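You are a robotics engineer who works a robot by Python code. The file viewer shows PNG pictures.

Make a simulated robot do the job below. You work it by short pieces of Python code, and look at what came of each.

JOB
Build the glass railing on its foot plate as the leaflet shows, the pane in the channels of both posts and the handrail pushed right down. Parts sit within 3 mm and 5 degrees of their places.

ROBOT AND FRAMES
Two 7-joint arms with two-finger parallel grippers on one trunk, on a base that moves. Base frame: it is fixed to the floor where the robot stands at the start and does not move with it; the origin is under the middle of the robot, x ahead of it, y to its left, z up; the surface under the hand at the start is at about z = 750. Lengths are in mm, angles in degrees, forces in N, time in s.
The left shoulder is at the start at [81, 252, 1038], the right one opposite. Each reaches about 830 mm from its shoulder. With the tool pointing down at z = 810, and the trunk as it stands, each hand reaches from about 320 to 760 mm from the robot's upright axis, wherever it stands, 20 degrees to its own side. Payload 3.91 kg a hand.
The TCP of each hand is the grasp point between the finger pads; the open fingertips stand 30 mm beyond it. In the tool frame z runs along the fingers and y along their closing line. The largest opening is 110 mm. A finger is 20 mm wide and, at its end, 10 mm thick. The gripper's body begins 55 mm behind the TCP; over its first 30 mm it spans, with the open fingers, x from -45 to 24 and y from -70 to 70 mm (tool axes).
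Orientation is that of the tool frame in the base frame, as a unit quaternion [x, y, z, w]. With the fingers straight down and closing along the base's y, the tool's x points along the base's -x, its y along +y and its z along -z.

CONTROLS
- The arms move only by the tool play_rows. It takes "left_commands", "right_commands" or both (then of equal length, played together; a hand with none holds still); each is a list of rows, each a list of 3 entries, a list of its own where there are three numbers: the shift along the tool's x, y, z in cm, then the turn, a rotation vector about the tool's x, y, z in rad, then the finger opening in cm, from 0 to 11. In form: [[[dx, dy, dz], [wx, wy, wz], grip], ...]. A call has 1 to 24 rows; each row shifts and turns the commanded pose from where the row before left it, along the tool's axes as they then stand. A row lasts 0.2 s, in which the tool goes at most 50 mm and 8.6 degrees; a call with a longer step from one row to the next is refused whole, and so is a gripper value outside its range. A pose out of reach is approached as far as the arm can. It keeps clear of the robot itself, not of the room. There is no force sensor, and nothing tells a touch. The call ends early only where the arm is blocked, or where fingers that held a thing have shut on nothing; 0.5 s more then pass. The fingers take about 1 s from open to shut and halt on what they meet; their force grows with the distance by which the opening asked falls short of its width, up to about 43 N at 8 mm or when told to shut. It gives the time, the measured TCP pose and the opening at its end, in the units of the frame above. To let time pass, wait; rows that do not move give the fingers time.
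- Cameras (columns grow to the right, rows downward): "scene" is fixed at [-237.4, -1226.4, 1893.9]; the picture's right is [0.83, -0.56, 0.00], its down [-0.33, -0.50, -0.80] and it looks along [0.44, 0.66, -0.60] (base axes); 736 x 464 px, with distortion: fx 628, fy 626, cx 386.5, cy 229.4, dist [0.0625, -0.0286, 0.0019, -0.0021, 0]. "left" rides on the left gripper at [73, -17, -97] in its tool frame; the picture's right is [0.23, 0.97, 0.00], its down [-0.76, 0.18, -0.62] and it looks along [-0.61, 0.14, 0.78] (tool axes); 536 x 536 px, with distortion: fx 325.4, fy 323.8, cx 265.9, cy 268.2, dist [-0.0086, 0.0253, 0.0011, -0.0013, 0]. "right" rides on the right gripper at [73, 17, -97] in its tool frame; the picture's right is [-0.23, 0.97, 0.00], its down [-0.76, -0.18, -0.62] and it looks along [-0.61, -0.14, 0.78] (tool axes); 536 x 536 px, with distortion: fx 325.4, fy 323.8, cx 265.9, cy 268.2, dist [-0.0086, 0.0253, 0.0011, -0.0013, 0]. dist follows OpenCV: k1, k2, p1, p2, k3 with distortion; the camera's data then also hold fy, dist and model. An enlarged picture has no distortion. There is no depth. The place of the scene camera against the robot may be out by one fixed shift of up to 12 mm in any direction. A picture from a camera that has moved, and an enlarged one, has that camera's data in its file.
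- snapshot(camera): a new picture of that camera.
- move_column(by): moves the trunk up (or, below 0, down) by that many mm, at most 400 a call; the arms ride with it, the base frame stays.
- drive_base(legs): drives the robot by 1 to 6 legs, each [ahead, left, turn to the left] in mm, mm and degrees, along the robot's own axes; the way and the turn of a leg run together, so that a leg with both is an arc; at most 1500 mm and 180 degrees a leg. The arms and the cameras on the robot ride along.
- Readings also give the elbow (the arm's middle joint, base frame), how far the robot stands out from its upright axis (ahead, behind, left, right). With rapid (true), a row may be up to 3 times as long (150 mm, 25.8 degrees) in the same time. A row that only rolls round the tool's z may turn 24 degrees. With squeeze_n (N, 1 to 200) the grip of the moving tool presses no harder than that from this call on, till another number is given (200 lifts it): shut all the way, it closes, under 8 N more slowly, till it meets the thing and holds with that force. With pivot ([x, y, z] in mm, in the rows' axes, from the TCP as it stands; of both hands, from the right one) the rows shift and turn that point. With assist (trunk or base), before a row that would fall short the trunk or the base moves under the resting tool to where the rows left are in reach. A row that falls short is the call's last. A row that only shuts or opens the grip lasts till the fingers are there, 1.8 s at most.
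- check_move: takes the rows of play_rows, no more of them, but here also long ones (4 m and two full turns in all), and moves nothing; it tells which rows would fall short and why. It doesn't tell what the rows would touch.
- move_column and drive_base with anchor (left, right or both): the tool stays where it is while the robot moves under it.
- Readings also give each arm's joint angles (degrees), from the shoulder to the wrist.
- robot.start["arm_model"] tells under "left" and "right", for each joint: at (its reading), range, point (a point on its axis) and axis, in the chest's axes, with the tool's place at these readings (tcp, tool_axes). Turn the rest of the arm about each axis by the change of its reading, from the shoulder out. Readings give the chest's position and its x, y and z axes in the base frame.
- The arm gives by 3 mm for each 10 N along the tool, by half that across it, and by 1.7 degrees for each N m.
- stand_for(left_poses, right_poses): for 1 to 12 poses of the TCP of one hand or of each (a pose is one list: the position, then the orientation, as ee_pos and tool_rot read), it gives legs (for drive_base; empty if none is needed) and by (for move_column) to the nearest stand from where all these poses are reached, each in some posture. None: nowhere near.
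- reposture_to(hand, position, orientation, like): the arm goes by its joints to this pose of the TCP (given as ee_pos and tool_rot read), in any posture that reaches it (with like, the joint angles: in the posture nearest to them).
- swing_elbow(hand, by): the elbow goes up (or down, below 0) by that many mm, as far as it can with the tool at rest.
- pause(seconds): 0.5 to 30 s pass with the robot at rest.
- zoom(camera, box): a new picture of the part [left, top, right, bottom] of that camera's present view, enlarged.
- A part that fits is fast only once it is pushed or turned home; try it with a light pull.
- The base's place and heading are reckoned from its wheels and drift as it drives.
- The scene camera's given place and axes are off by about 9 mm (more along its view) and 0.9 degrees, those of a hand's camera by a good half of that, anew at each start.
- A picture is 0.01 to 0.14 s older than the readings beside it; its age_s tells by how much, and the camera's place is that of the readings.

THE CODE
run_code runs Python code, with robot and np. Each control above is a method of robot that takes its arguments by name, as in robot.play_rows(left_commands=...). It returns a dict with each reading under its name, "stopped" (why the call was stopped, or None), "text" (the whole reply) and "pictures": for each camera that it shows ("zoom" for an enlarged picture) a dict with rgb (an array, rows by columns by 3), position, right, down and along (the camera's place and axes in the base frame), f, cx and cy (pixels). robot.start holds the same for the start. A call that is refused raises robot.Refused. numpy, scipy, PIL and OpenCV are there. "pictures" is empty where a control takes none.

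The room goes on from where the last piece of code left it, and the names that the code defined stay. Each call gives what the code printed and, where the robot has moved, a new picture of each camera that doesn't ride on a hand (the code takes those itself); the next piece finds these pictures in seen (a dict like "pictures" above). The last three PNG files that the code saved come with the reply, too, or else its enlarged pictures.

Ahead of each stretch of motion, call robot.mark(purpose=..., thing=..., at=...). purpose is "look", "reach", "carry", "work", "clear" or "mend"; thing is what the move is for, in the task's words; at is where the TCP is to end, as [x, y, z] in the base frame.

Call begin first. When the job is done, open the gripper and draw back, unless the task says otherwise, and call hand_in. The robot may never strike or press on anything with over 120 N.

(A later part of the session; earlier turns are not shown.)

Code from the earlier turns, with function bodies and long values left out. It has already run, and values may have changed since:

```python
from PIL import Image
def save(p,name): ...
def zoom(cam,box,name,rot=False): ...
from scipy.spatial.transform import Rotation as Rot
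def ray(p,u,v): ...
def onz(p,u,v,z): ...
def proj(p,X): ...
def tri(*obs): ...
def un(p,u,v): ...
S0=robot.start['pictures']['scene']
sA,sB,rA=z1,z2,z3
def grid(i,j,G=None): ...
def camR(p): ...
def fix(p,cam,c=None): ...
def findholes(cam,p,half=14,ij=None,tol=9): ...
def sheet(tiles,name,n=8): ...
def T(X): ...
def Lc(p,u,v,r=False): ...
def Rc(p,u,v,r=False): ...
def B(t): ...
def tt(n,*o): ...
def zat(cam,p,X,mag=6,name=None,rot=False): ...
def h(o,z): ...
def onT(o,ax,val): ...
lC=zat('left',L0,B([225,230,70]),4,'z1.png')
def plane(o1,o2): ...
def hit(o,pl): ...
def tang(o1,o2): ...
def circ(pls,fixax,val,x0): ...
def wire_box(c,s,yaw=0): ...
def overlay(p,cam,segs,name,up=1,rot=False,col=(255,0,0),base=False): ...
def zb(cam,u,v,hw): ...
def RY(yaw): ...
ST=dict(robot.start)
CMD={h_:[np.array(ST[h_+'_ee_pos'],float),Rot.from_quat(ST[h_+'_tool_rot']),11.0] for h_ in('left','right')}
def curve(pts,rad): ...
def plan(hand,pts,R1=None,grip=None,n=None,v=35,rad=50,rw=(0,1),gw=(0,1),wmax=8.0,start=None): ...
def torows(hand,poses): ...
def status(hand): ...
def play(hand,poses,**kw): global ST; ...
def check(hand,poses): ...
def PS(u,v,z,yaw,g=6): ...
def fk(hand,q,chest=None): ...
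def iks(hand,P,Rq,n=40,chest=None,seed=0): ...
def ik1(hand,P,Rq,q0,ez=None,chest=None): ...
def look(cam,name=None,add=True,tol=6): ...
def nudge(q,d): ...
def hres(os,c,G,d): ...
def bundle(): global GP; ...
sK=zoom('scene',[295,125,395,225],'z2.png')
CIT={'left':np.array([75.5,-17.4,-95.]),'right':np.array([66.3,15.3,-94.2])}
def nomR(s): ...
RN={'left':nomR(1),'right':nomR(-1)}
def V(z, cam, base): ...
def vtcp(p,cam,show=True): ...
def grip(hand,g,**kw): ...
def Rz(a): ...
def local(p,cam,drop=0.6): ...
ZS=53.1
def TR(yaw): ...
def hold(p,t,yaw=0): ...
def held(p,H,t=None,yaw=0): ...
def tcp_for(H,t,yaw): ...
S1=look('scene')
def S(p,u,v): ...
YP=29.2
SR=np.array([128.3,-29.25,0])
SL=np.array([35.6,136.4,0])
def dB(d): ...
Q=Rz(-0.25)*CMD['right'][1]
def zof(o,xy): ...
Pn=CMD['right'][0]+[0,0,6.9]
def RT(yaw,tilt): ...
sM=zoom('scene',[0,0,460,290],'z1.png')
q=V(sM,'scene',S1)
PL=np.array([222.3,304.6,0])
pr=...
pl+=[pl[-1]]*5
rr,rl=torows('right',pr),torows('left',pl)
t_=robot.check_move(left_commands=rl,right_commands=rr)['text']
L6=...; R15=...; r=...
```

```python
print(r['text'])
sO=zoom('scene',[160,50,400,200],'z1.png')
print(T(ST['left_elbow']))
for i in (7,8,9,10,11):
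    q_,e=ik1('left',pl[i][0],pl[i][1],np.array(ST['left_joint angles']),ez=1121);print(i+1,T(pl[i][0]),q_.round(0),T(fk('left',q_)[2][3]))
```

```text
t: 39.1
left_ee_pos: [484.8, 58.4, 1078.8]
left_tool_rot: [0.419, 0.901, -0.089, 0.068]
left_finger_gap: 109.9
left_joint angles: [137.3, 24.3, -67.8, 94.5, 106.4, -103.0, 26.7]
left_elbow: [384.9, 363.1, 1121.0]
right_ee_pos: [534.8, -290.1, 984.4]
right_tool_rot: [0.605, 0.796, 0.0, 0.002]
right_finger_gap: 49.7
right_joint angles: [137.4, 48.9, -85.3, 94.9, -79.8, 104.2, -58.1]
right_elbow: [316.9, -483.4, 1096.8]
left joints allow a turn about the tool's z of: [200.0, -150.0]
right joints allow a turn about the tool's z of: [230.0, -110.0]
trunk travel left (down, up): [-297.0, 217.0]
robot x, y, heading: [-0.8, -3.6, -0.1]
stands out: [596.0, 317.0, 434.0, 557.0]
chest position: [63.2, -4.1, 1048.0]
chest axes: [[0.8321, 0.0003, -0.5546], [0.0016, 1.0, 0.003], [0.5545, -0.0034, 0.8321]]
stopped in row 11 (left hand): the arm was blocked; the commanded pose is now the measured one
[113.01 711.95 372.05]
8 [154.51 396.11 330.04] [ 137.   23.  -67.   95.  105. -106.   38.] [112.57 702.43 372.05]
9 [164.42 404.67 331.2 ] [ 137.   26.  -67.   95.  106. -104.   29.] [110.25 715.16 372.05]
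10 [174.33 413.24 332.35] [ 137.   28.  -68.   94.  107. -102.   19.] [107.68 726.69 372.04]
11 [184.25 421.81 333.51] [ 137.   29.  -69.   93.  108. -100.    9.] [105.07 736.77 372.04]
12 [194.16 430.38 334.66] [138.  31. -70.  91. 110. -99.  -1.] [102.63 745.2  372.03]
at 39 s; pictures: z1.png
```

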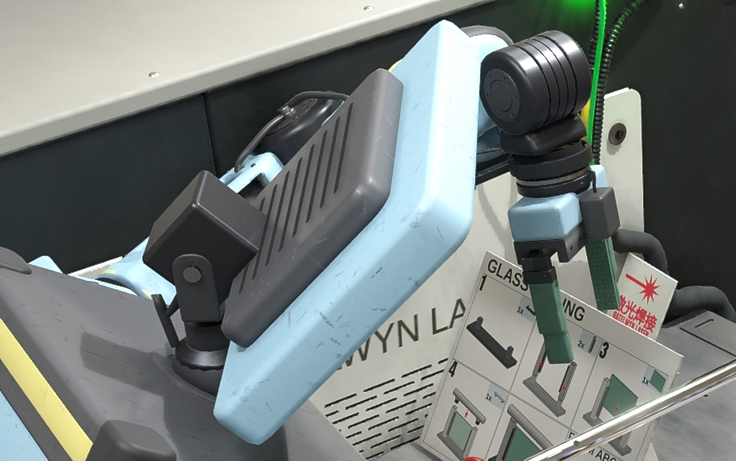

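```python
for hd,pv in (('left',L6),('right',R15)):
    CMD[hd]=[np.array(ST[hd+'_ee_pos']),Rot.from_quat(ST[hd+'_tool_rot']),CMD[hd][2]]
for pos,yw,tl in [((270,460,335),-100,0),((290,460,335),-110,5),((310,450,335),-115,10),((320,440,335),-120,15),((300,450,320),-115,8)]:
    Ql=RT(yw,tl);Pl=B(pos)
    for ez in (1090,1125,1160):
        q_,e=ik1('left',Pl,Ql,np.array(ST['left_joint angles'])+[0,0,0,0,0,0,-60],ez=ez);print(pos,q_.round(0),round(e,1),T(fk('left',q_)[2][3]).round(0))
    Rc_=Ql.as_matrix()@RN['left'];pv=dict(position=Pl+Ql.apply(CIT['left']),right=Rc_[:,0],down=Rc_[:,1],along=Rc_[:,2],f=325.,cx=266,cy=268)
    print(proj(pv,B([SL+[0,0,172],SR+[0,0,172],SL,SR,[301,165,50],[360,160,150],SL+[0,0,215]])).round(0).tolist())
q=V(L6,'left',L6)
tt('upright top',(q,506,356),S(sK,652,63))
tt('bracket top',(q,271,326),S(sA,401,45))
```

```text
(270, 460, 335) [ 140.   21.  -74.   68.   97. -115.  -39.] 2.9 [110. 689. 387.]
(270, 460, 335) [ 141.   21.  -75.   68.   98. -115.  -39.] 0.9 [109. 688. 390.]
(270, 460, 335) [ 145.   22.  -84.   68.  104. -110.  -40.] 0.0 [101. 692. 411.]
[[81.0, 373.0], [166.0, 431.0], [124.0, 288.0], [186.0, 348.0], [275.0, 302.0], [318.0, 357.0], [66.0, 403.0]]
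(290, 460, 335) [ 137.   20.  -69.   62.   95. -115.  -53.] 2.3 [114. 680. 376.]
(290, 460, 335) [ 138.   19.  -70.   61.   95. -115.  -54.] 0.2 [113. 679. 380.]
(290, 460, 335) [ 146.   21.  -85.   61.  107. -108.  -55.] 0.0 [102. 687. 411.]
[[125.0, 363.0], [211.0, 409.0], [156.0, 281.0], [223.0, 330.0], [298.0, 279.0], [344.0, 330.0], [115.0, 391.0]]
(310, 450, 335) [ 136.   15.  -65.   52.   92. -115.  -63.] 2.2 [117. 657. 373.]
(310, 450, 335) [ 137.   15.  -66.   51.   93. -115.  -64.] 0.0 [116. 655. 376.]
(310, 450, 335) [ 145.   17.  -87.   50.  110. -106.  -66.] 0.0 [104. 665. 411.]
[[140.0, 342.0], [228.0, 382.0], [167.0, 262.0], [237.0, 307.0], [304.0, 254.0], [351.0, 303.0], [131.0, 369.0]]
(320, 440, 335) [ 136.   12.  -62.   43.   92. -115.  -72.] 2.5 [116. 637. 374.]
(320, 440, 335) [ 137.   11.  -64.   41.   93. -115.  -73.] 0.2 [115. 633. 378.]
(320, 440, 335) [ 145.   13.  -89.   41.  115. -106.  -76.] 0.0 [104. 643. 411.]
[[160.0, 322.0], [248.0, 358.0], [182.0, 242.0], [255.0, 284.0], [317.0, 228.0], [365.0, 278.0], [153.0, 347.0]]
(300, 450, 320) [ 134.   17.  -65.   58.   92. -115.  -60.] 1.3 [119. 667. 361.]
(300, 450, 320) [ 138.   18.  -72.   58.   98. -112.  -60.] 0.0 [115. 672. 376.]
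(300, 450, 320) [ 146.   19.  -90.   58.  112. -104.  -63.] 0.0 [103. 680. 411.]
[[141.0, 361.0], [231.0, 401.0], [168.0, 276.0], [239.0, 322.0], [310.0, 268.0], [359.0, 320.0], [132.0, 389.0]]
upright top base [ 706.99  116.09 1015.64] T [388.03 413.44 266.68] [0.8, 0.8]
bracket top base [ 718.14 -142.29  909.28] T [354.78 156.96 160.33] [3.8, 3.8]
at 39 s; pictures: none, as the robot has not moved
```

```python
pl=plan('left',[B([225,385,330]),B([310,445,330])],RT(-118,18),rad=60,n=12)
q_=np.array(ST['left_joint angles']);ev=[]
for P_,Q_,g in pl:
    q_,e=ik1('left',P_,Q_,q_,ez=1135);ev.append(T(fk('left',q_)[2][3])[1])
print(np.round(ev))
t_=robot.check_move(left_commands=torows('left',pl))['text'];print(t_)
if 'every row' in t_ and max(ev)<713 and max(ev[4:])<690:
    robot.mark(purpose='mend',thing='left arm away from the machine and the left post',at=B([310,445,330]).tolist())
    r=play('left',pl);print(r['text'])
    L7=look('left','l.png',tol=9);local(L7,'left');vtcp(L7,'left')
    R16=look('right','r.png');local(R16,'right');vtcp(R16,'right');status('right')
```

```text
[712. 710. 707. 703. 699. 695. 691. 687. 682. 675. 669. 667.]
every row is in reach
at 39 s; pictures: scene
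```

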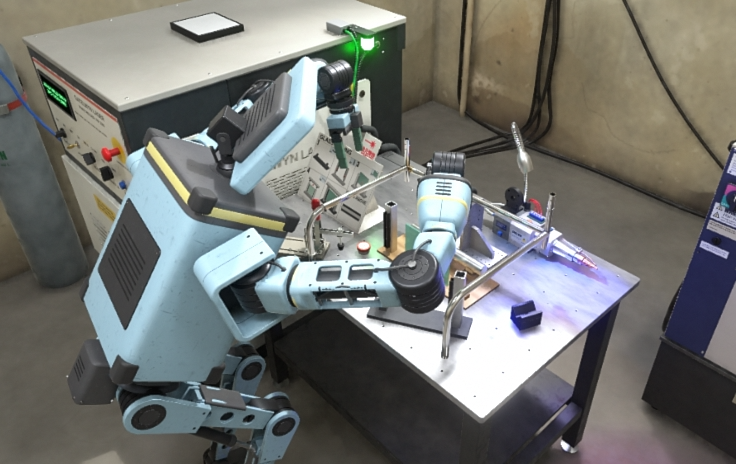

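```python
pl=plan('left',[B([205,360,330]),B([310,440,330])],RT(-118,18),rad=50,n=12,rw=(.1,1))
q_=np.array(ST['left_joint angles']);ev=[]
for P_,Q_,g in pl:
    q_,e=ik1('left',P_,Q_,q_,ez=1135);ev.append(T(fk('left',q_)[2][3])[1])
print(np.round(ev))
t_=robot.check_move(left_commands=torows('left',pl))['text'];print(t_)
if 'every row' in t_ and max(ev)<713 and max(ev[4:])<690:
    robot.mark(purpose='mend',thing='left arm away from the machine and the left post',at=B([310,440,330]).tolist())
    r=play('left',pl);print(r['text'])
    L7=look('left','l.png',tol=9);local(L7,'left');vtcp(L7,'left')
    R16=look('right','r.png');local(R16,'right');vtcp(R16,'right');status('right')
```

```text
[710. 703. 694. 686. 682. 682. 683. 682. 677. 671. 665. 662.]
every row is in reach
left t 41.9 T [312.42 443.13 327.15] err [ 2.42  3.13 -2.85] rot err [-0.1   0.27 -0.04] gap 109.9 
  q [136.4, 15.7, -67.6, 48.3, 100.8, -111.6, -67.2] elbow [397.6, 312.2, 1119.1] chest [64.9, -1.7, 1048.0] stopped None
t: 41.9
left_ee_pos: [627.4, 132.4, 1076.1]
left_tool_rot: [0.799, 0.579, -0.129, 0.091]
left_finger_gap: 109.9
left_joint angles: [136.4, 15.7, -67.6, 48.3, 100.8, -111.6, -67.2]
left_elbow: [397.6, 312.2, 1119.1]
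right_ee_pos: [536.0, -287.1, 988.1]
right_tool_rot: [0.605, 0.796, 0.0, 0.002]
right_finger_gap: 49.7
right_joint angles: [137.5, 49.0, -85.2, 94.9, -79.7, 104.2, -58.1]
right_elbow: [313.9, -485.2, 1097.0]
left joints allow a turn about the tool's z of: [100.0, -240.0]
trunk travel left (down, up): [-297.0, 217.0]
robot x, y, heading: [-0.8, -3.8, -0.1]
stands out: [703.0, 316.0, 393.0, 554.0]
chest position: [64.9, -1.7, 1048.0]
chest axes: [[0.8318, -0.0016, -0.555], [0.002, 1.0, 0.0001], [0.555, -0.0012, 0.8318]]
left holes [((0, -2), [-0.5, -2.0]), ((0, -1), [-0.1, -2.0]), ((0, 0), [0.0, -1.9]), ((0, 2), [0.2, -2.0]), ((1, -2), [-0.6, -2.2]), ((1, 1), [-0.2, -2.5]), ((1, 2), [-0.0, -2.1]), ((1, 4), [0.4, -2.4]), ((2, -2), [-0.6, -2.5]), ((2, -1), [-0.6, -2.2]), ((2, 4), [0.2, -2.4]), ((3, 4), [-0.0, -2.6]), ((4, -2), [-0.6, -3.4]), ((4, 0), [3.0, -12.4]), ((5, 0), [-0.5, -2.8]), ((5, 1), [-0.8, -3.1]), ((5, 2), [-0.3, -2.8]), ((5, 3), [-0.2, -2.7]), ((6, -2), [-0.5, -3.6])]
local [-0.15  2.48  0.59  0.04  0.06  0.06] n 18 max 0.52
vision TCP [312.47 443.65 328.1 ] minus cmd [ 2.47  3.65 -1.9 ] rot [-0.13  0.24 -0.08]
right holes [((0, 0), [0.6, 1.1]), ((0, 1), [0.6, 0.5]), ((1, 1), [0.4, 0.6]), ((2, -2), [-0.2, 1.6]), ((2, -1), [-0.2, 1.3]), ((3, -1), [-0.4, 1.2]), ((4, -2), [-0.3, 1.5]), ((4, -1), [-0.5, 1.3]), ((4, 0), [-0.5, 0.9])]
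local [ 0.63 -0.47  1.11 -0.02  0.08 -0.03] n 9 max 0.22
vision TCP [151.34  46.09 238.82] minus cmd [2.5  3.35 3.38] rot [-0.02 -0.02 -0.02]
right t 41.9 T [150.53  45.48 239.15] err [1.7  2.75 3.7 ] rot err [0. 0. 0.] gap 49.7 
  q [137.5, 49.0, -85.2, 94.9, -79.7, 104.2, -58.1] elbow [313.9, -485.2, 1097.0] chest [64.9, -1.7, 1048.0] stopped None
at 42 s; pictures: scene, l.png, r.png
```

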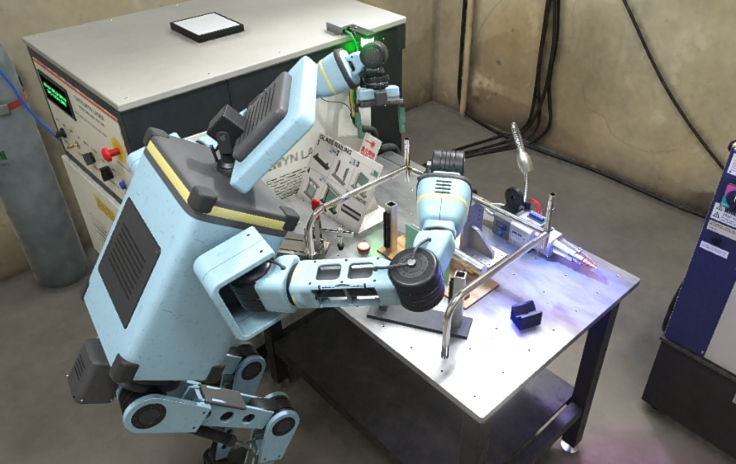

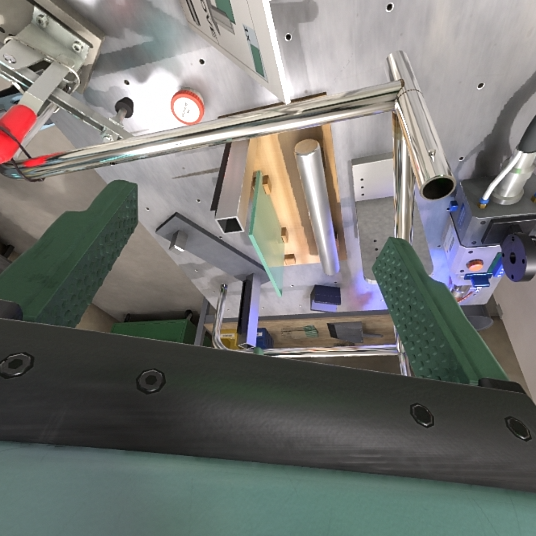

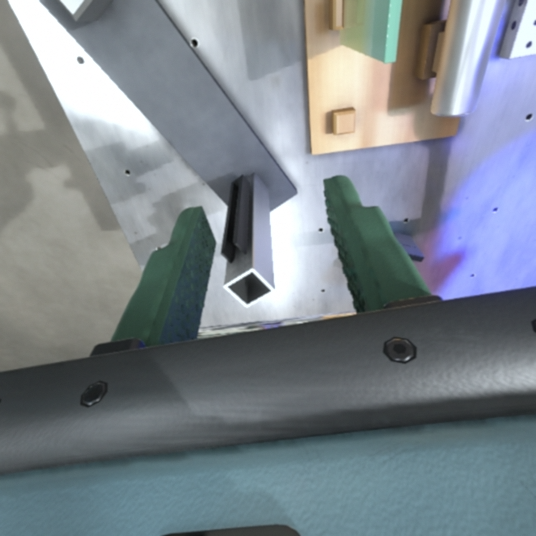

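```python
P,Rt=vtcp(R16,'right',False);CMD['right']=[P+[0,0,.5],Rot.from_matrix(Rt),5.0]
P,Rt=vtcp(L7,'left',False);CMD['left']=[P,Rot.from_matrix(Rt),11.0]
pr=plan('right',[B(PL+[0,0,238]),B(PL+[0,0,212])],RY(-180),rad=22,n=17)
t_=robot.check_move(right_commands=torows('right',pr))['text'];print(t_)
if 'every row' in t_:
    robot.mark(purpose='reach',thing='left post',at=B(PL+[0,0,154]).tolist())
    r=play('right',pr);print([l for l in r['text'].split('\n') if 'reach' in l])
    R17=look('right','r.png');local(R17,'right');vtcp(R17,'right')
    rI=zoom('right',[170,80,350,260],'z1.png')
```

```text
every row is in reach
right t 45.7 T [222.47 305.81 210.85] err [ 0.17  1.21 -1.15] rot err [-0.13  0.22 -0.22] gap 49.7 
  q [138.2, 9.9, -91.6, 73.9, -76.5, 94.8, 54.6] elbow [405.1, -281.8, 1117.3] chest [64.9, -1.0, 1045.9] stopped None
[]
right holes [((0, 3), [1.5, -0.3]), ((0, 4), [1.4, 0.1]), ((0, 7), [1.0, 1.0]), ((1, 1), [1.7, -0.6]), ((1, 2), [1.7, -0.3]), ((1, 3), [1.6, -0.4]), ((1, 5), [1.4, 0.0]), ((2, 4), [1.7, -0.2]), ((2, 5), [1.3, -0.1]), ((3, 4), [1.7, -0.3])]
local [-1.86  0.59 -0.19 -0.09 -0.02  0.02] n 10 max 0.35
vision TCP [222.74 305.92 210.83] minus cmd [ 0.44  1.32 -1.17] rot [-0.09  0.17 -0.18]
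at 46 s; pictures: scene, r.png, z1.png
```

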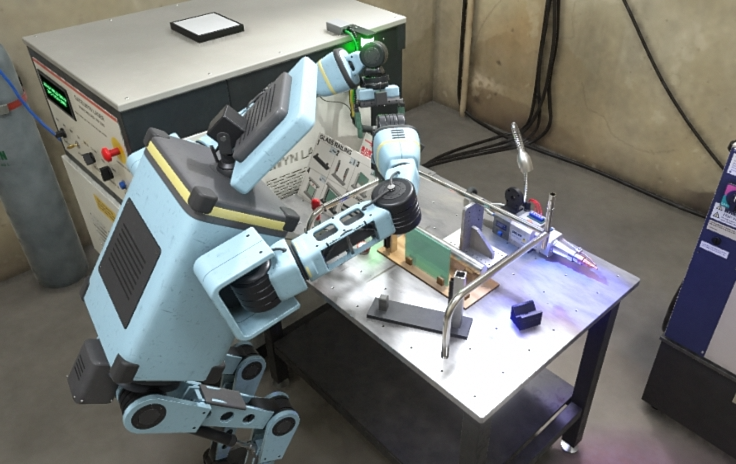

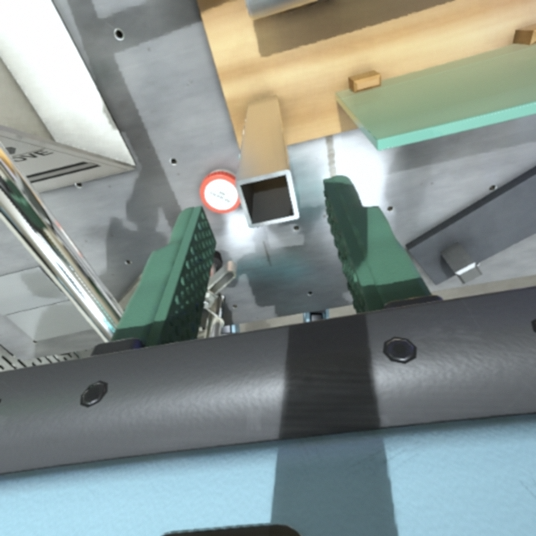

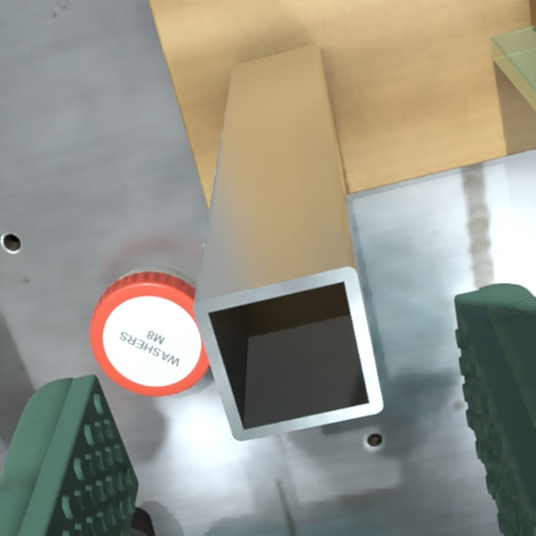

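```python
q=V(rI,'right',R17);pc=np.array([h((q,*u),168) for u in [(208,312),(344,281),(369,403),(243,429)]]);print('post L inner',pc,pc.mean(0))
print('foot',h((q,232,66),8),h((q,319,43),8))
rN=zoom('right',[320,70,420,170],'z1.png')
sP=zat('scene',S0,B([82,52,70]),5,'z2.png')
sQ=zat('scene',S0,B([222,165,80]),6,'z3.png')
```

```text
post L inner [[232.37 315.55 168.  ]
 [232.31 294.66 168.  ]
 [211.34 294.73 168.  ]
 [211.47 315.68 168.  ]] [221.87 305.16 168.  ]
foot [234.37 317.22   8.  ] [234.32 292.33   8.  ]
at 46 s; pictures: z1.png, z2.png, z3.png
```

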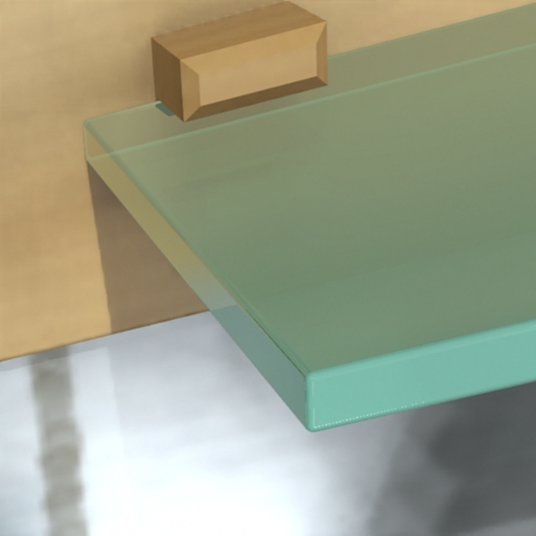

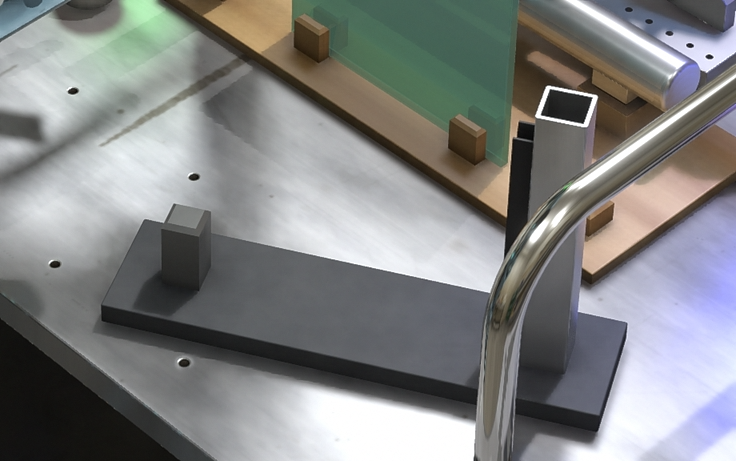

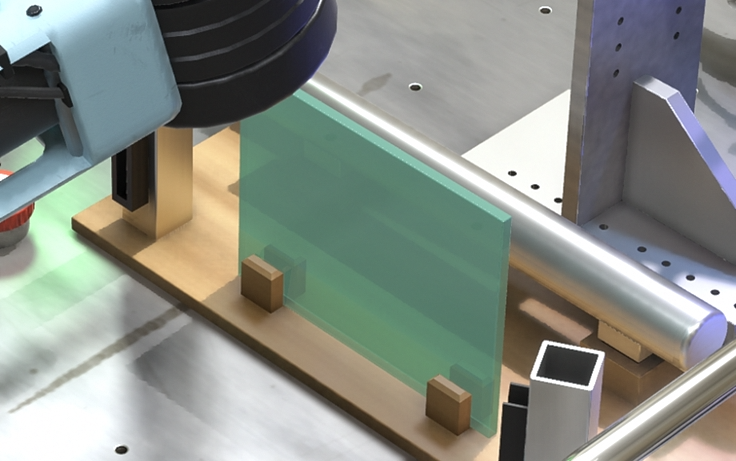

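```python
qN=V(rN,'right',R17)
print('pane L bottom',h((qN,83,121),8),h((qN,88,161),8),'top',h((qN,307,372),133),h((qN,309,432),133))
tt('pane L top near',(qN,309,432),Lc(lC,267,372));tt('pane L top far',(qN,307,372),Lc(lC,271,386))
print('stub L',np.mean([h(S(sP,*u),ZS) for u in [(178,205),(204,210),(194,229),(167,223)]],0),'post R top',np.mean([h(S(sP,*u),172.3) for u in [(546,86),(599,95),(589,127),(535,118)]],0))
PL=np.array([221.95,304.9,0])
robot.mark(purpose='reach',thing='left post',at=B(PL+[0,0,154]).tolist())
p_=plan('right',[B(PL+[-.4,-1.0,154.6])],n=4);p_.append([p_[-1][0],p_[-1][1],1.5])
play('right',p_)
R18=look('right','r.png');local(R18,'right');vtcp(R18,'right')
rK=zoom('right',[170,40,350,220],'z1.png')
HP=hold(R18,PL+[0,0,8]);print(HP[0])
P1,Q1=tcp_for(HP,SL+[0,0,60],YP+90);print(T(P1),'channel dir',Rz(YP+90).apply([-1,0,0]),'to right post',(SR-SL)/190,'turn',np.degrees((Q1*CMD['right'][1].inv()).as_rotvec()))
p_=plan('right',[CMD['right'][0]+[0,0,72],P1+[0,0,20],P1],Q1,rad=[35,18],rw=(.2,.95),n=16)
check('right',p_)
```

```text
pane L bottom [224.58 245.97   8.  ] [218.84 245.78   8.  ] top [225.11 246.12 133.  ] [219.2  246.07 133.  ]
pane L top near base [569.53 -77.54 882.58] T [219.45 246.21 133.63] [0.0, 0.0]
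pane L top far base [574.9  -76.75 881.28] T [224.87 246.06 132.33] [0.1, 0.1]
stub L [ 35.84 136.64  53.1 ] post R top [131.34 -27.93 172.3 ]
right t 47.4 T [220.91 303.24 154.35] err [-0.64 -0.66 -0.25] rot err [-0.13  0.22 -0.1 ] gap 24.4 
  q [133.7, 11.0, -95.1, 77.2, -79.5, 89.2, 55.8] elbow [408.2, -289.7, 1091.5] chest [63.9, -0.7, 1048.2] stopped None
right holes [((1, 1), [0.9, 0.5]), ((1, 2), [0.7, 0.6]), ((1, 5), [0.2, 1.6]), ((2, 4), [0.7, 1.1]), ((2, 5), [0.1, 1.6]), ((3, 4), [1.0, 1.1])]
local [-0.9  -0.58 -0.57 -0.09 -0.01 -0.04] n 6 max 0.46
vision TCP [221.86 303.98 154.68] minus cmd [0.31 0.08 0.08] rot [ 0.04  0.11 -0.17]
[  0.34  -0.76 146.68]
[ 36.45 136.77 206.68] channel dir [ 0.49 -0.87  0.  ] to right post [ 0.49 -0.87  0.  ] turn [ -0.09   0.11 119.03]
every row is in reach
at 47 s; pictures: scene, r.png, z1.png
```

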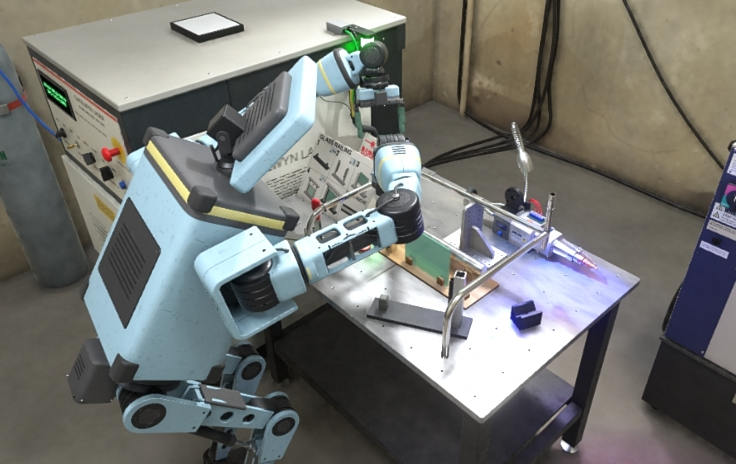

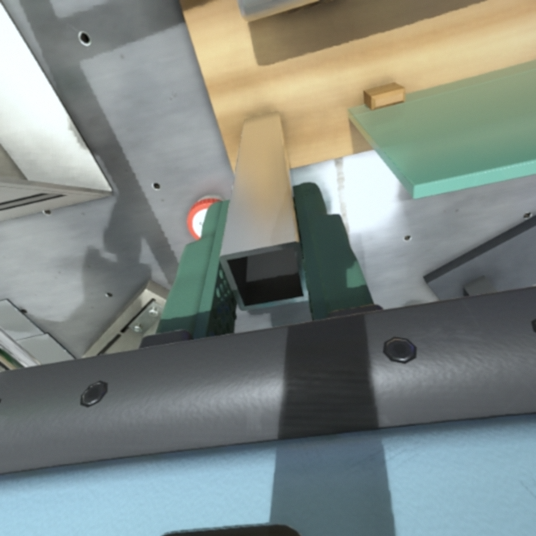

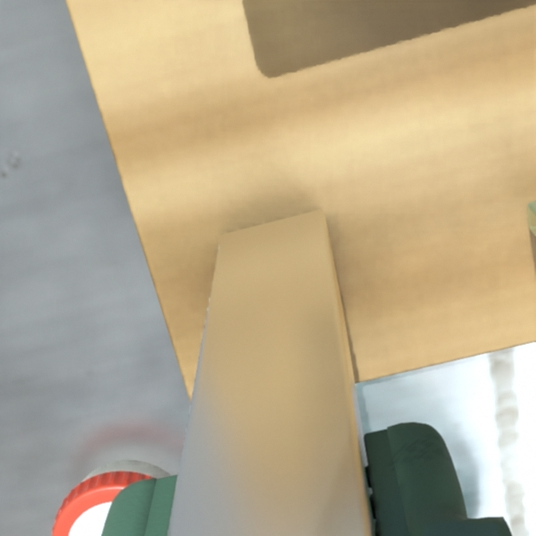

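```python
robot.mark(purpose='carry',thing='left post',at=(P1-[0,0,48]).tolist())
r=play('right',p_);print([l for l in r['text'].split('\n') if 'reach' in l])
R19=look('right','r.png');local(R19,'right');vtcp(R19,'right');X,Ro=held(R19,HP,SL,YP+90)
rL=zoom('right',[170,40,350,220],'z1.png')
L8=look('left',tol=9);local(L8,'left');lH=zat('left',L8,B(SL+[0,0,55]),6,'z2.png')
tt('post R top',(V(R16,'right',R16),249.5,287.5),S(sP,567,106.5))
```

```text
Traceback (most recent call last):
  File "code54", line 3, in <module>
    r=play('right',p_);print([l for l in r['text'].split('\n') if 'reach' in l])
  File "code17", line 58, in play
    ch=poses[i:i+24];r=robot.play_rows(**{hand+'_commands':torows(hand,ch)},**kw);ST.update(r);CMD[hand]=list(ch[-1])
                       ~~~~~~~~~~~~~~~^^^^^^^^^^^^^^^^^^^^^^^^^^^^^^^^^^^^^^^^^^^
Refused: row 6 steps farther than a row can; nothing moved
at 47 s; pictures: scene
```

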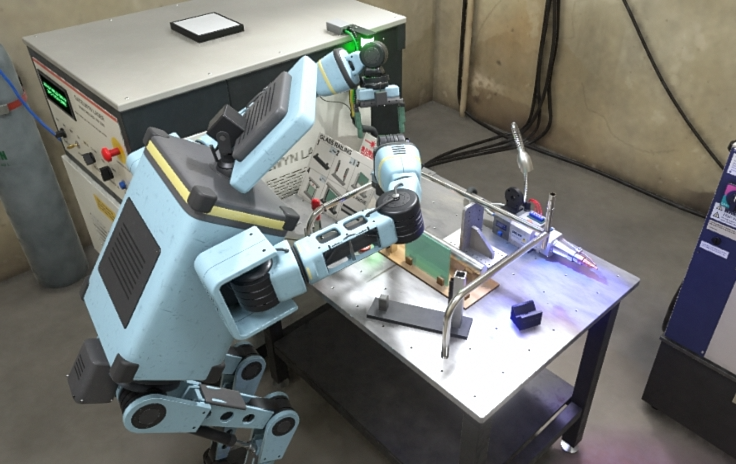

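```python
p_=plan('right',[CMD['right'][0]+[0,0,72],P1+[0,0,20],P1],Q1,rad=[35,18],rw=(.19,.99),n=24)
r=play('right',p_);print([l for l in r['text'].split('\n') if 'reach' in l])
R19=look('right','r.png');local(R19,'right');vtcp(R19,'right');X,Ro=held(R19,HP,SL,YP+90)
rL=zoom('right',[170,40,350,220],'z1.png')
L8=look('left',tol=9);local(L8,'left');lH=zat('left',L8,B(SL+[0,0,55]),6,'z2.png')
tt('post R top',(V(R16,'right',R16),249.5,287.5),S(sP,567,106.5))
```

```text
right t 52.6 T [ 35.01 137.12 205.45] err [-1.43  0.35 -1.23] rot err [-0.3   0.21  0.03] gap 24.4 
  q [132.4, 52.1, -78.7, 125.6, -74.9, 101.8, -53.5] elbow [302.7, -500.4, 1074.4] chest [64.2, -1.0, 1047.6] stopped None
[]
right holes [((0, 1), [-0.5, 0.1]), ((0, 2), [-0.5, -0.2]), ((1, -1), [-0.6, 0.3]), ((1, 1), [-0.8, 0.1]), ((1, 2), [-0.8, -0.2])]
local [ 0.47 -0.09  0.76  0.07 -0.01 -0.  ] n 5 max 0.07
vision TCP [ 36.03 137.88 206.01] minus cmd [-0.42  1.11 -0.67] rot [-0.19  0.06  0.09]
held at [ 34.95 137.05  59.33] euler [0.17 0.11 0.09] ('off in plate axes', array([ 0.89,  0.25, 59.33]))
left holes [((0, -2), [-1.2, -2.0]), ((0, -1), [-1.2, -2.5]), ((0, 0), [-1.1, -2.5]), ((0, 2), [-1.2, -2.8]), ((1, -2), [-1.3, -2.2]), ((1, 1), [-1.4, -2.8]), ((1, 2), [-1.1, -2.8]), ((1, 4), [-1.0, -3.1]), ((2, -2), [-1.5, -2.2]), ((2, -1), [-1.5, -2.2]), ((2, 4), [-1.0, -3.2]), ((3, -1), [-1.5, -2.6]), ((3, 4), [-1.1, -3.2]), ((4, -2), [-1.7, -2.2]), ((4, 0), [3.8, -12.1]), ((5, 0), [-1.8, -2.5]), ((5, 1), [-2.2, -2.9]), ((5, 2), [-1.6, -2.9]), ((5, 3), [-1.5, -3.0]), ((6, -2), [-2.3, -2.1])]
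local [ 0.21  3.6   0.43 -0.01 -0.04  0.05] n 19 max 0.56
post R top base [ 529.25 -362.77  921.33] T [130.92 -27.91 172.38] [0.2, 0.2]
at 53 s; pictures: scene, r.png, z1.png, z2.png
```

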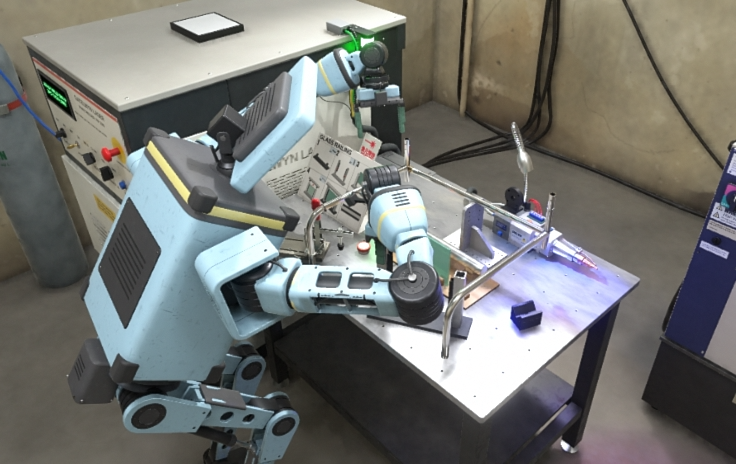

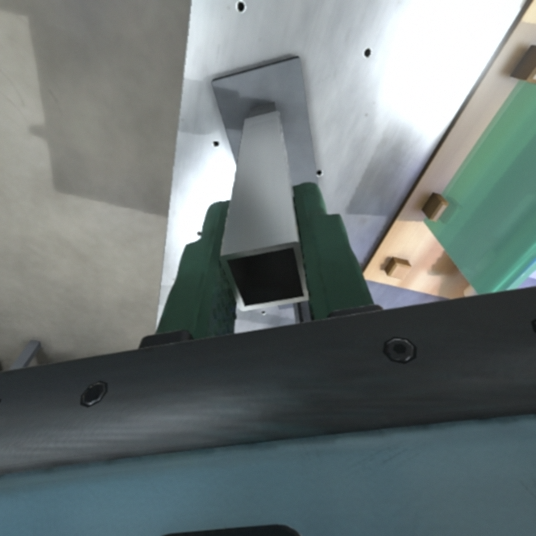

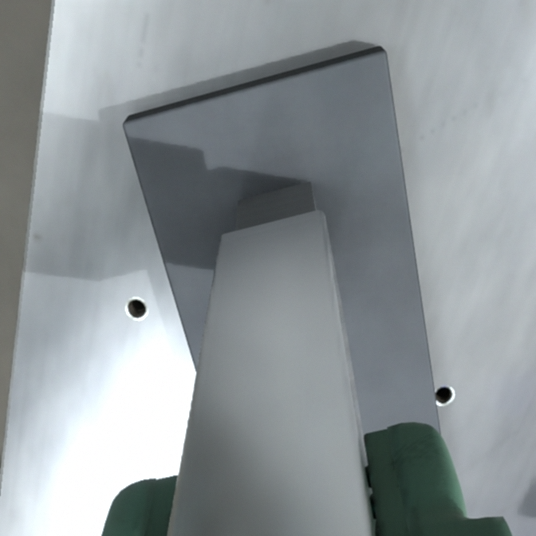

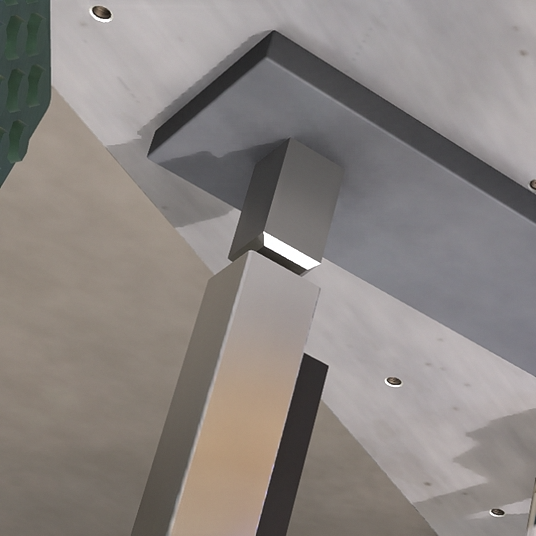

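```python
q=V(rL,'right',R19)
s_=(h((q,124,124),11.6)+h((q,386,52),11.6))/2-Rz(YP).apply([0,34.8,0]);f_=(h((q,221.5,234.5),59.3)+h((q,324,208.5),59.3))/2-Rz(YP).apply([0,12.5,0]);print('stub',s_,'foot',f_)
d=((s_-f_)+(SL-X))/2*[1,1,0];print(d)
assert np.linalg.norm(d)<2.5
P=CMD['right'][0]+dB(d);Q=CMD['right'][1]
robot.mark(purpose='work',thing='left post',at=(P-[0,0,47]).tolist())
play('right',[[P-[0,0,z],Q,1.5] for z in (2,6,11,18,27,36,43,49,54,58,60)])
R20=look('right','r.png');local(R20,'right');Pv,_=vtcp(R20,'right');X,Ro=held(R20,HP,SL,YP+90)
lH=zat('left',L8,B(SL+[0,0,45]),6,'z2.png')
```

```text
stub [ 36.24 136.33  11.6 ] foot [ 36.09 137.56  59.3 ]
[ 0.4  -0.94 -0.  ]
right t 55.1 T [ 36.47 136.76 158.85] err [-0.37  0.93 12.17] rot err [-0.29 -0.04 -0.07] gap 24.4 
  q [127.6, 53.3, -82.6, 127.8, -81.7, 97.2, -53.9] elbow [301.4, -500.3, 1057.6] chest [63.1, -0.3, 1048.9] stopped None
right holes [((0, 1), [-1.3, -0.7]), ((1, 1), [-1.3, -0.8]), ((1, 2), [-1.3, -0.8])]
local [ 0.82  0.66  0.18  0.06 -0.05  0.06] n 3 max 0.03
vision TCP [ 36.49 137.52 158.97] minus cmd [-0.36  1.69 12.29] rot [-0.32 -0.11  0.06]
held at [ 35.79 136.29  12.29] euler [0.11 0.32 0.06] ('off in plate axes', array([-0.19, -0.11, 12.29]))
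at 55 s; pictures: scene, r.png, z2.png
```

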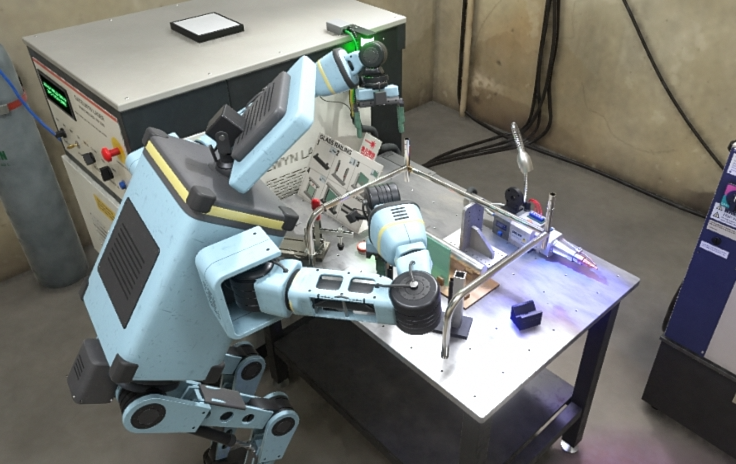

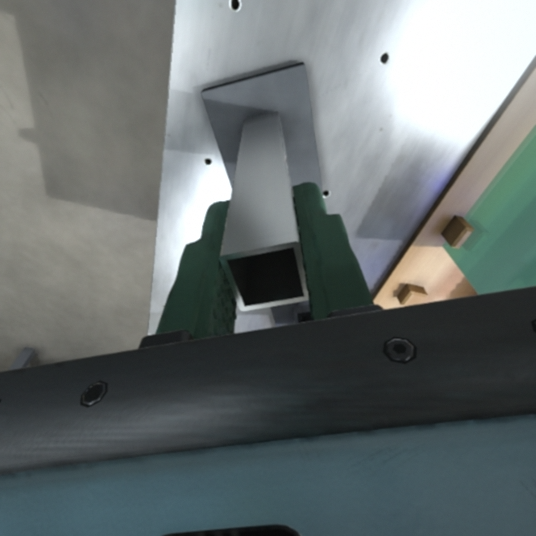

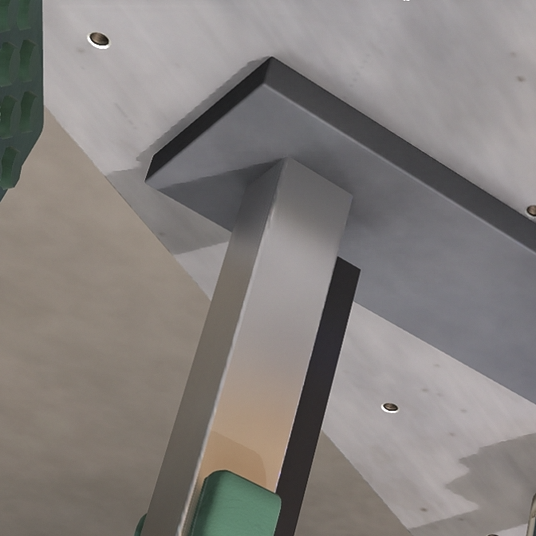

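```python
Pn=CMD['right'][0]+[0,0,12.6]
robot.mark(purpose='work',thing='left post',at=(Pn+[0,0,2]).tolist())
play('right',[[Pn+[0,0,z],Q,1.5] for z in (-7,-2,1,2.0)])
R21=look('right');local(R21,'right');Pv,_=vtcp(R21,'right');X,Ro=held(R21,HP,SL,YP+90)
lH=zat('left',L8,B(SL+[0,0,45]),6,'z2.png')
a12=zat('scene',S0,B(SR+[0,0,90]),6,'z1.png')
```

```text
right t 56.3 T [ 35.94 136.04 160.35] err [-0.9   0.21 -0.93] rot err [0.01 0.32 0.03] gap 24.4 
  q [127.6, 53.5, -82.1, 127.8, -81.2, 97.4, -53.9] elbow [303.9, -503.3, 1058.1] chest [64.4, -1.4, 1047.1] stopped None
right holes [((0, 1), [0.4, -0.6]), ((1, 1), [0.5, -0.6]), ((1, 2), [0.5, -0.5])]
local [-0.38  0.29 -0.28  0.03  0.02 -0.01] n 3 max 0.02
vision TCP [ 36.79 136.45 160.39] minus cmd [-0.06  0.61 -0.89] rot [0.01 0.14 0.06]
held at [ 35.6  136.16  13.71] euler [ 0.1  -0.09  0.06] ('off in plate axes', array([-0.21,  0.12, 13.71]))
at 56 s; pictures: scene, z2.png, z1.png
```

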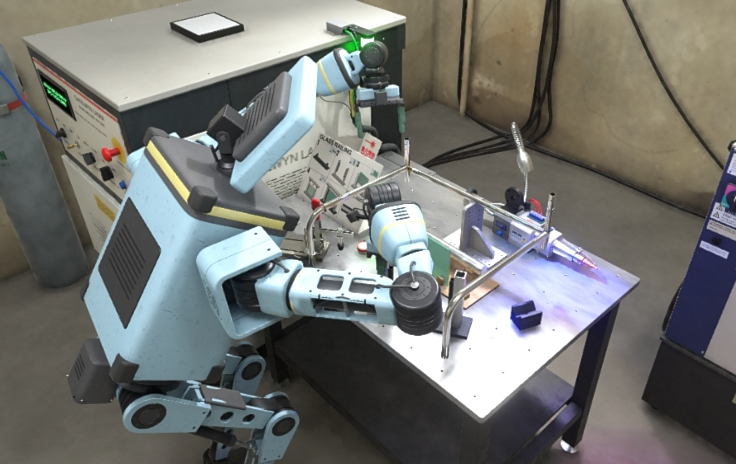

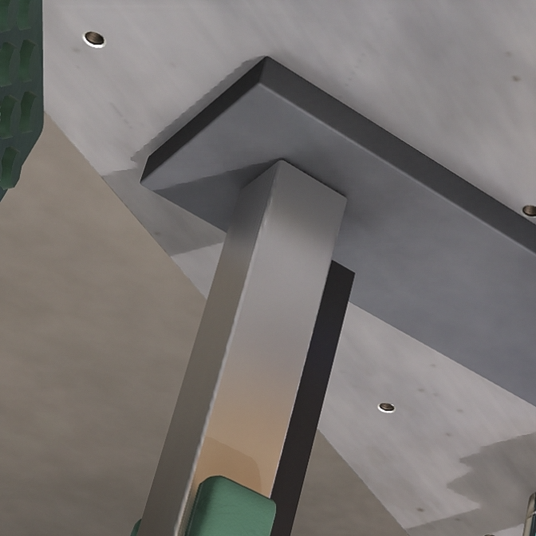

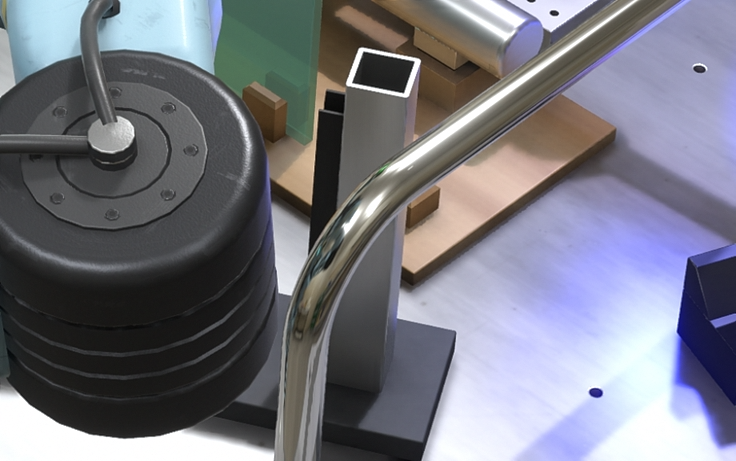

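```python
print('post R top',np.mean([h(S(a12,*u),172.3) for u in [(359,47),(421,58),(410,97),(345,85)]],0))
robot.mark(purpose='clear',thing='left post',at=(Pn+[0,0,60]).tolist())
play('right',[[Pn+[0,0,-2],Q,1.5],[Pn+[0,0,-1],Q,1.5],[Pn+[0,0,-1],Q,4.0]])
PG=np.array([222.0,165.0,0])
robot.mark(purpose='reach',thing='pane',at=B(PG+[0,15,121]).tolist())
pr=plan('right',[Pn+[0,0,85],B(PG+[0,15,225]),B(PG+[0,15,178])],RY(-90),rad=[26,35],rw=(.35,.95),n=15)
print([T(p[0]).round(0).tolist() for p in pr[3:8]])
r=play('right',pr);print([l for l in r['text'].split('\n') if 'reach' in l])
R22=look('right','r.png');local(R22,'right');vtcp(R22,'right')
L9=look('left',tol=9);local(L9,'left');lH=zat('left',L9,B((SL+SR)/2+[0,0,110]),3,'z2.png')
a13=zat('scene',S0,B([82,52,100]),5,'z1.png')
```

```text
post R top [131.68 -27.48 172.3 ]
right t 57.2 T [ 34.64 134.95 157.75] err [-2.21 -0.88 -0.53] rot err [ 0.06  0.17 -0.07] gap 39.7 
  q [127.2, 53.7, -82.3, 128.1, -81.7, 97.2, -53.9] elbow [297.9, -506.0, 1057.3] chest [64.3, -1.5, 1047.1] stopped None
[[37.0, 136.0, 215.0], [46.0, 138.0, 239.0], [71.0, 144.0, 241.0], [97.0, 150.0, 238.0], [123.0, 156.0, 235.0]]
right t 60.5 T [222.26 179.07 178.05] err [ 0.26 -0.93  0.05] rot err [-0.03  0.32 -0.04] gap 39.7 
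  q [130.0, 26.8, -86.0, 82.2, -85.2, 97.7, -44.1] elbow [389.1, -376.6, 1072.1] chest [64.2, -1.5, 1047.4] stopped None
[]
right holes [((0, 0), [-0.4, 2.2]), ((1, 1), [-0.6, 1.7]), ((1, 2), [-0.6, 1.4]), ((4, 0), [-1.3, 1.8])]
local [ 0.63 -0.51  0.09 -0.13 -0.04  0.07] n 4 max 0.05
vision TCP [222.3  180.46 177.34] minus cmd [ 0.3   0.46 -0.66] rot [-0.12  0.06  0.05]
left holes [((0, -2), [-0.7, -1.8]), ((0, -1), [-0.6, -1.3]), ((0, 0), [-0.6, -1.3]), ((0, 2), [-0.5, -1.6]), ((1, -2), [-0.9, -1.7]), ((1, 1), [-0.8, -1.6]), ((1, 2), [-0.6, -1.6]), ((1, 4), [-0.6, -1.9]), ((2, -2), [-1.0, -1.4]), ((2, -1), [-1.0, -1.3]), ((2, 4), [-1.0, -1.8]), ((3, -1), [-1.1, -1.7]), ((3, 4), [-1.3, -1.8]), ((4, -2), [-1.1, -2.0]), ((4, 0), [3.9, -10.9]), ((4, 4), [-1.5, -1.7]), ((5, 0), [-1.5, -1.1]), ((5, 1), [-2.0, -1.5]), ((5, 2), [-1.6, -1.3]), ((5, 3), [-1.7, -1.4]), ((6, -2), [-1.2, -1.7])]
local [ 1.31  1.86  1.37  0.08  0.03 -0.03] n 20 max 0.56
at 60 s; pictures: scene, r.png, z2.png, z1.png
```

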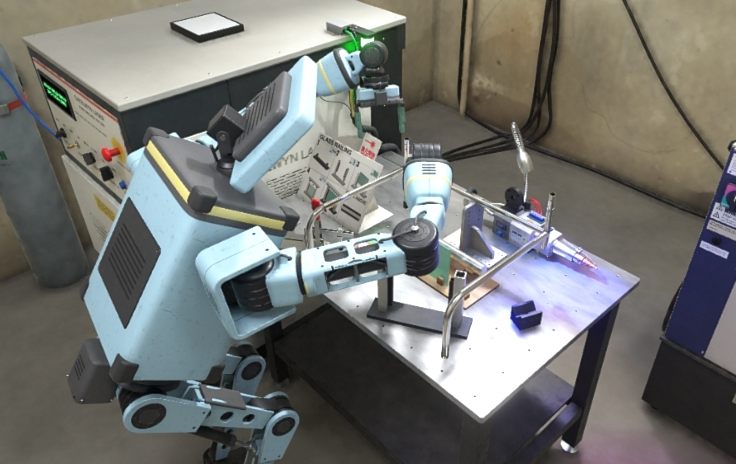

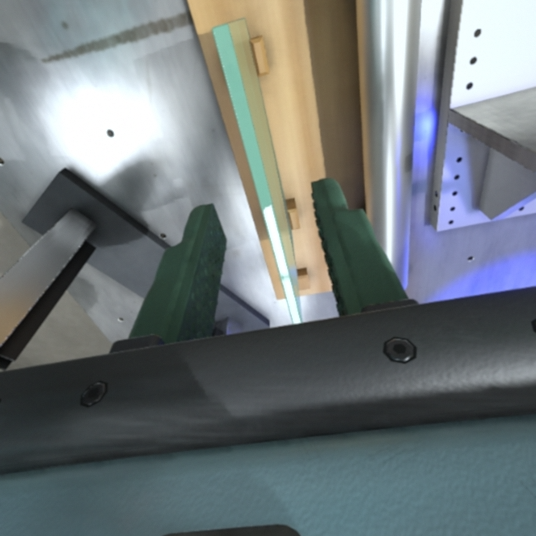

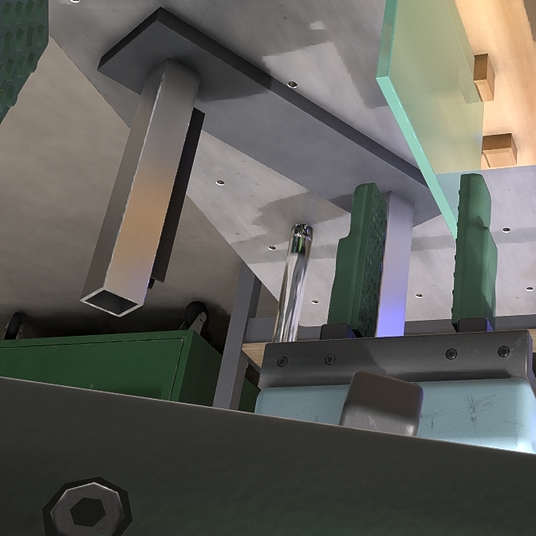

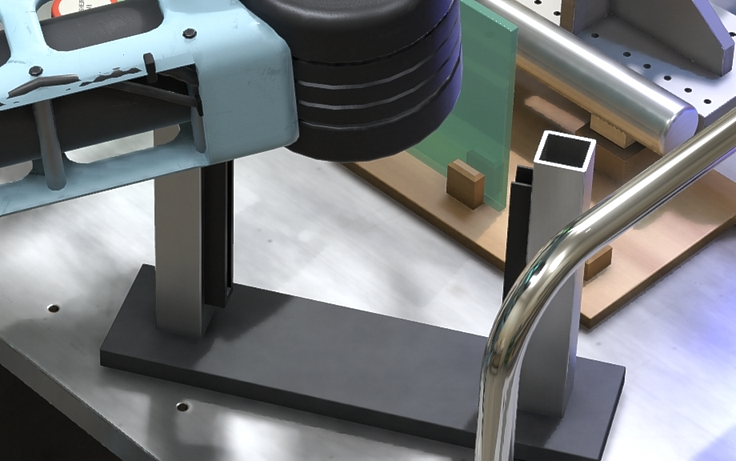

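```python
ql=V(lH,'left',L9);pt=np.array([h((ql,*u),172.3) for u in [(104,287),(143,303),(117,317),(80,301)]]);print('post L top',pt,pt.mean(0))
rO=zoom('right',[336,0,536,260],'z2.png');rP=zoom('right',[190,0,280,90],'z3.png')
robot.mark(purpose='reach',thing='pane',at=B(PG+[0,15,121]).tolist())
p_=plan('right',[B(PG+[-.2,15,121])],grip=2.6,n=4);p_.append([p_[-1][0],p_[-1][1],0.0])
play('right',p_,squeeze_n=32)
R23=look('right');local(R23,'right');vtcp(R23,'right')
rQ=zoom('right',[160,0,280,120])
Image.fromarray(np.hstack([R23['rgb'],rQ['rgb']])).save('z1.png')
```

```text
post L top [[ 43.16 153.35 172.3 ]
 [ 54.95 133.32 172.3 ]
 [ 30.67 119.17 172.3 ]
 [ 20.26 140.07 172.3 ]] [ 37.26 136.48 172.3 ]
right t 63.0 T [222.8  179.79 120.25] err [ 1.   -0.21 -0.75] rot err [-0.01  0.16  0.04] gap 5.6 
  q [124.8, 27.7, -87.9, 84.1, -89.1, 92.7, -43.5] elbow [386.4, -383.2, 1048.1] chest [64.2, -1.5, 1047.4] stopped None
right holes [((1, 1), [-0.1, -0.6]), ((1, 2), [-0.1, -0.8])]
local [0.11 0.71 0.28 0.03 0.   0.  ] n 2 max 0.02
vision TCP [221.71 180.2  119.96] minus cmd [-0.09  0.2  -1.04] rot [0.02 0.06 0.11]
Traceback (most recent call last):
  File "code59", line 8, in <module>
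    rQ=zoom('right',[160,0,280,120])
TypeError: zoom() missing 1 required positional argument: 'name'
at 63 s; pictures: scene, z2.png, z3.png
```

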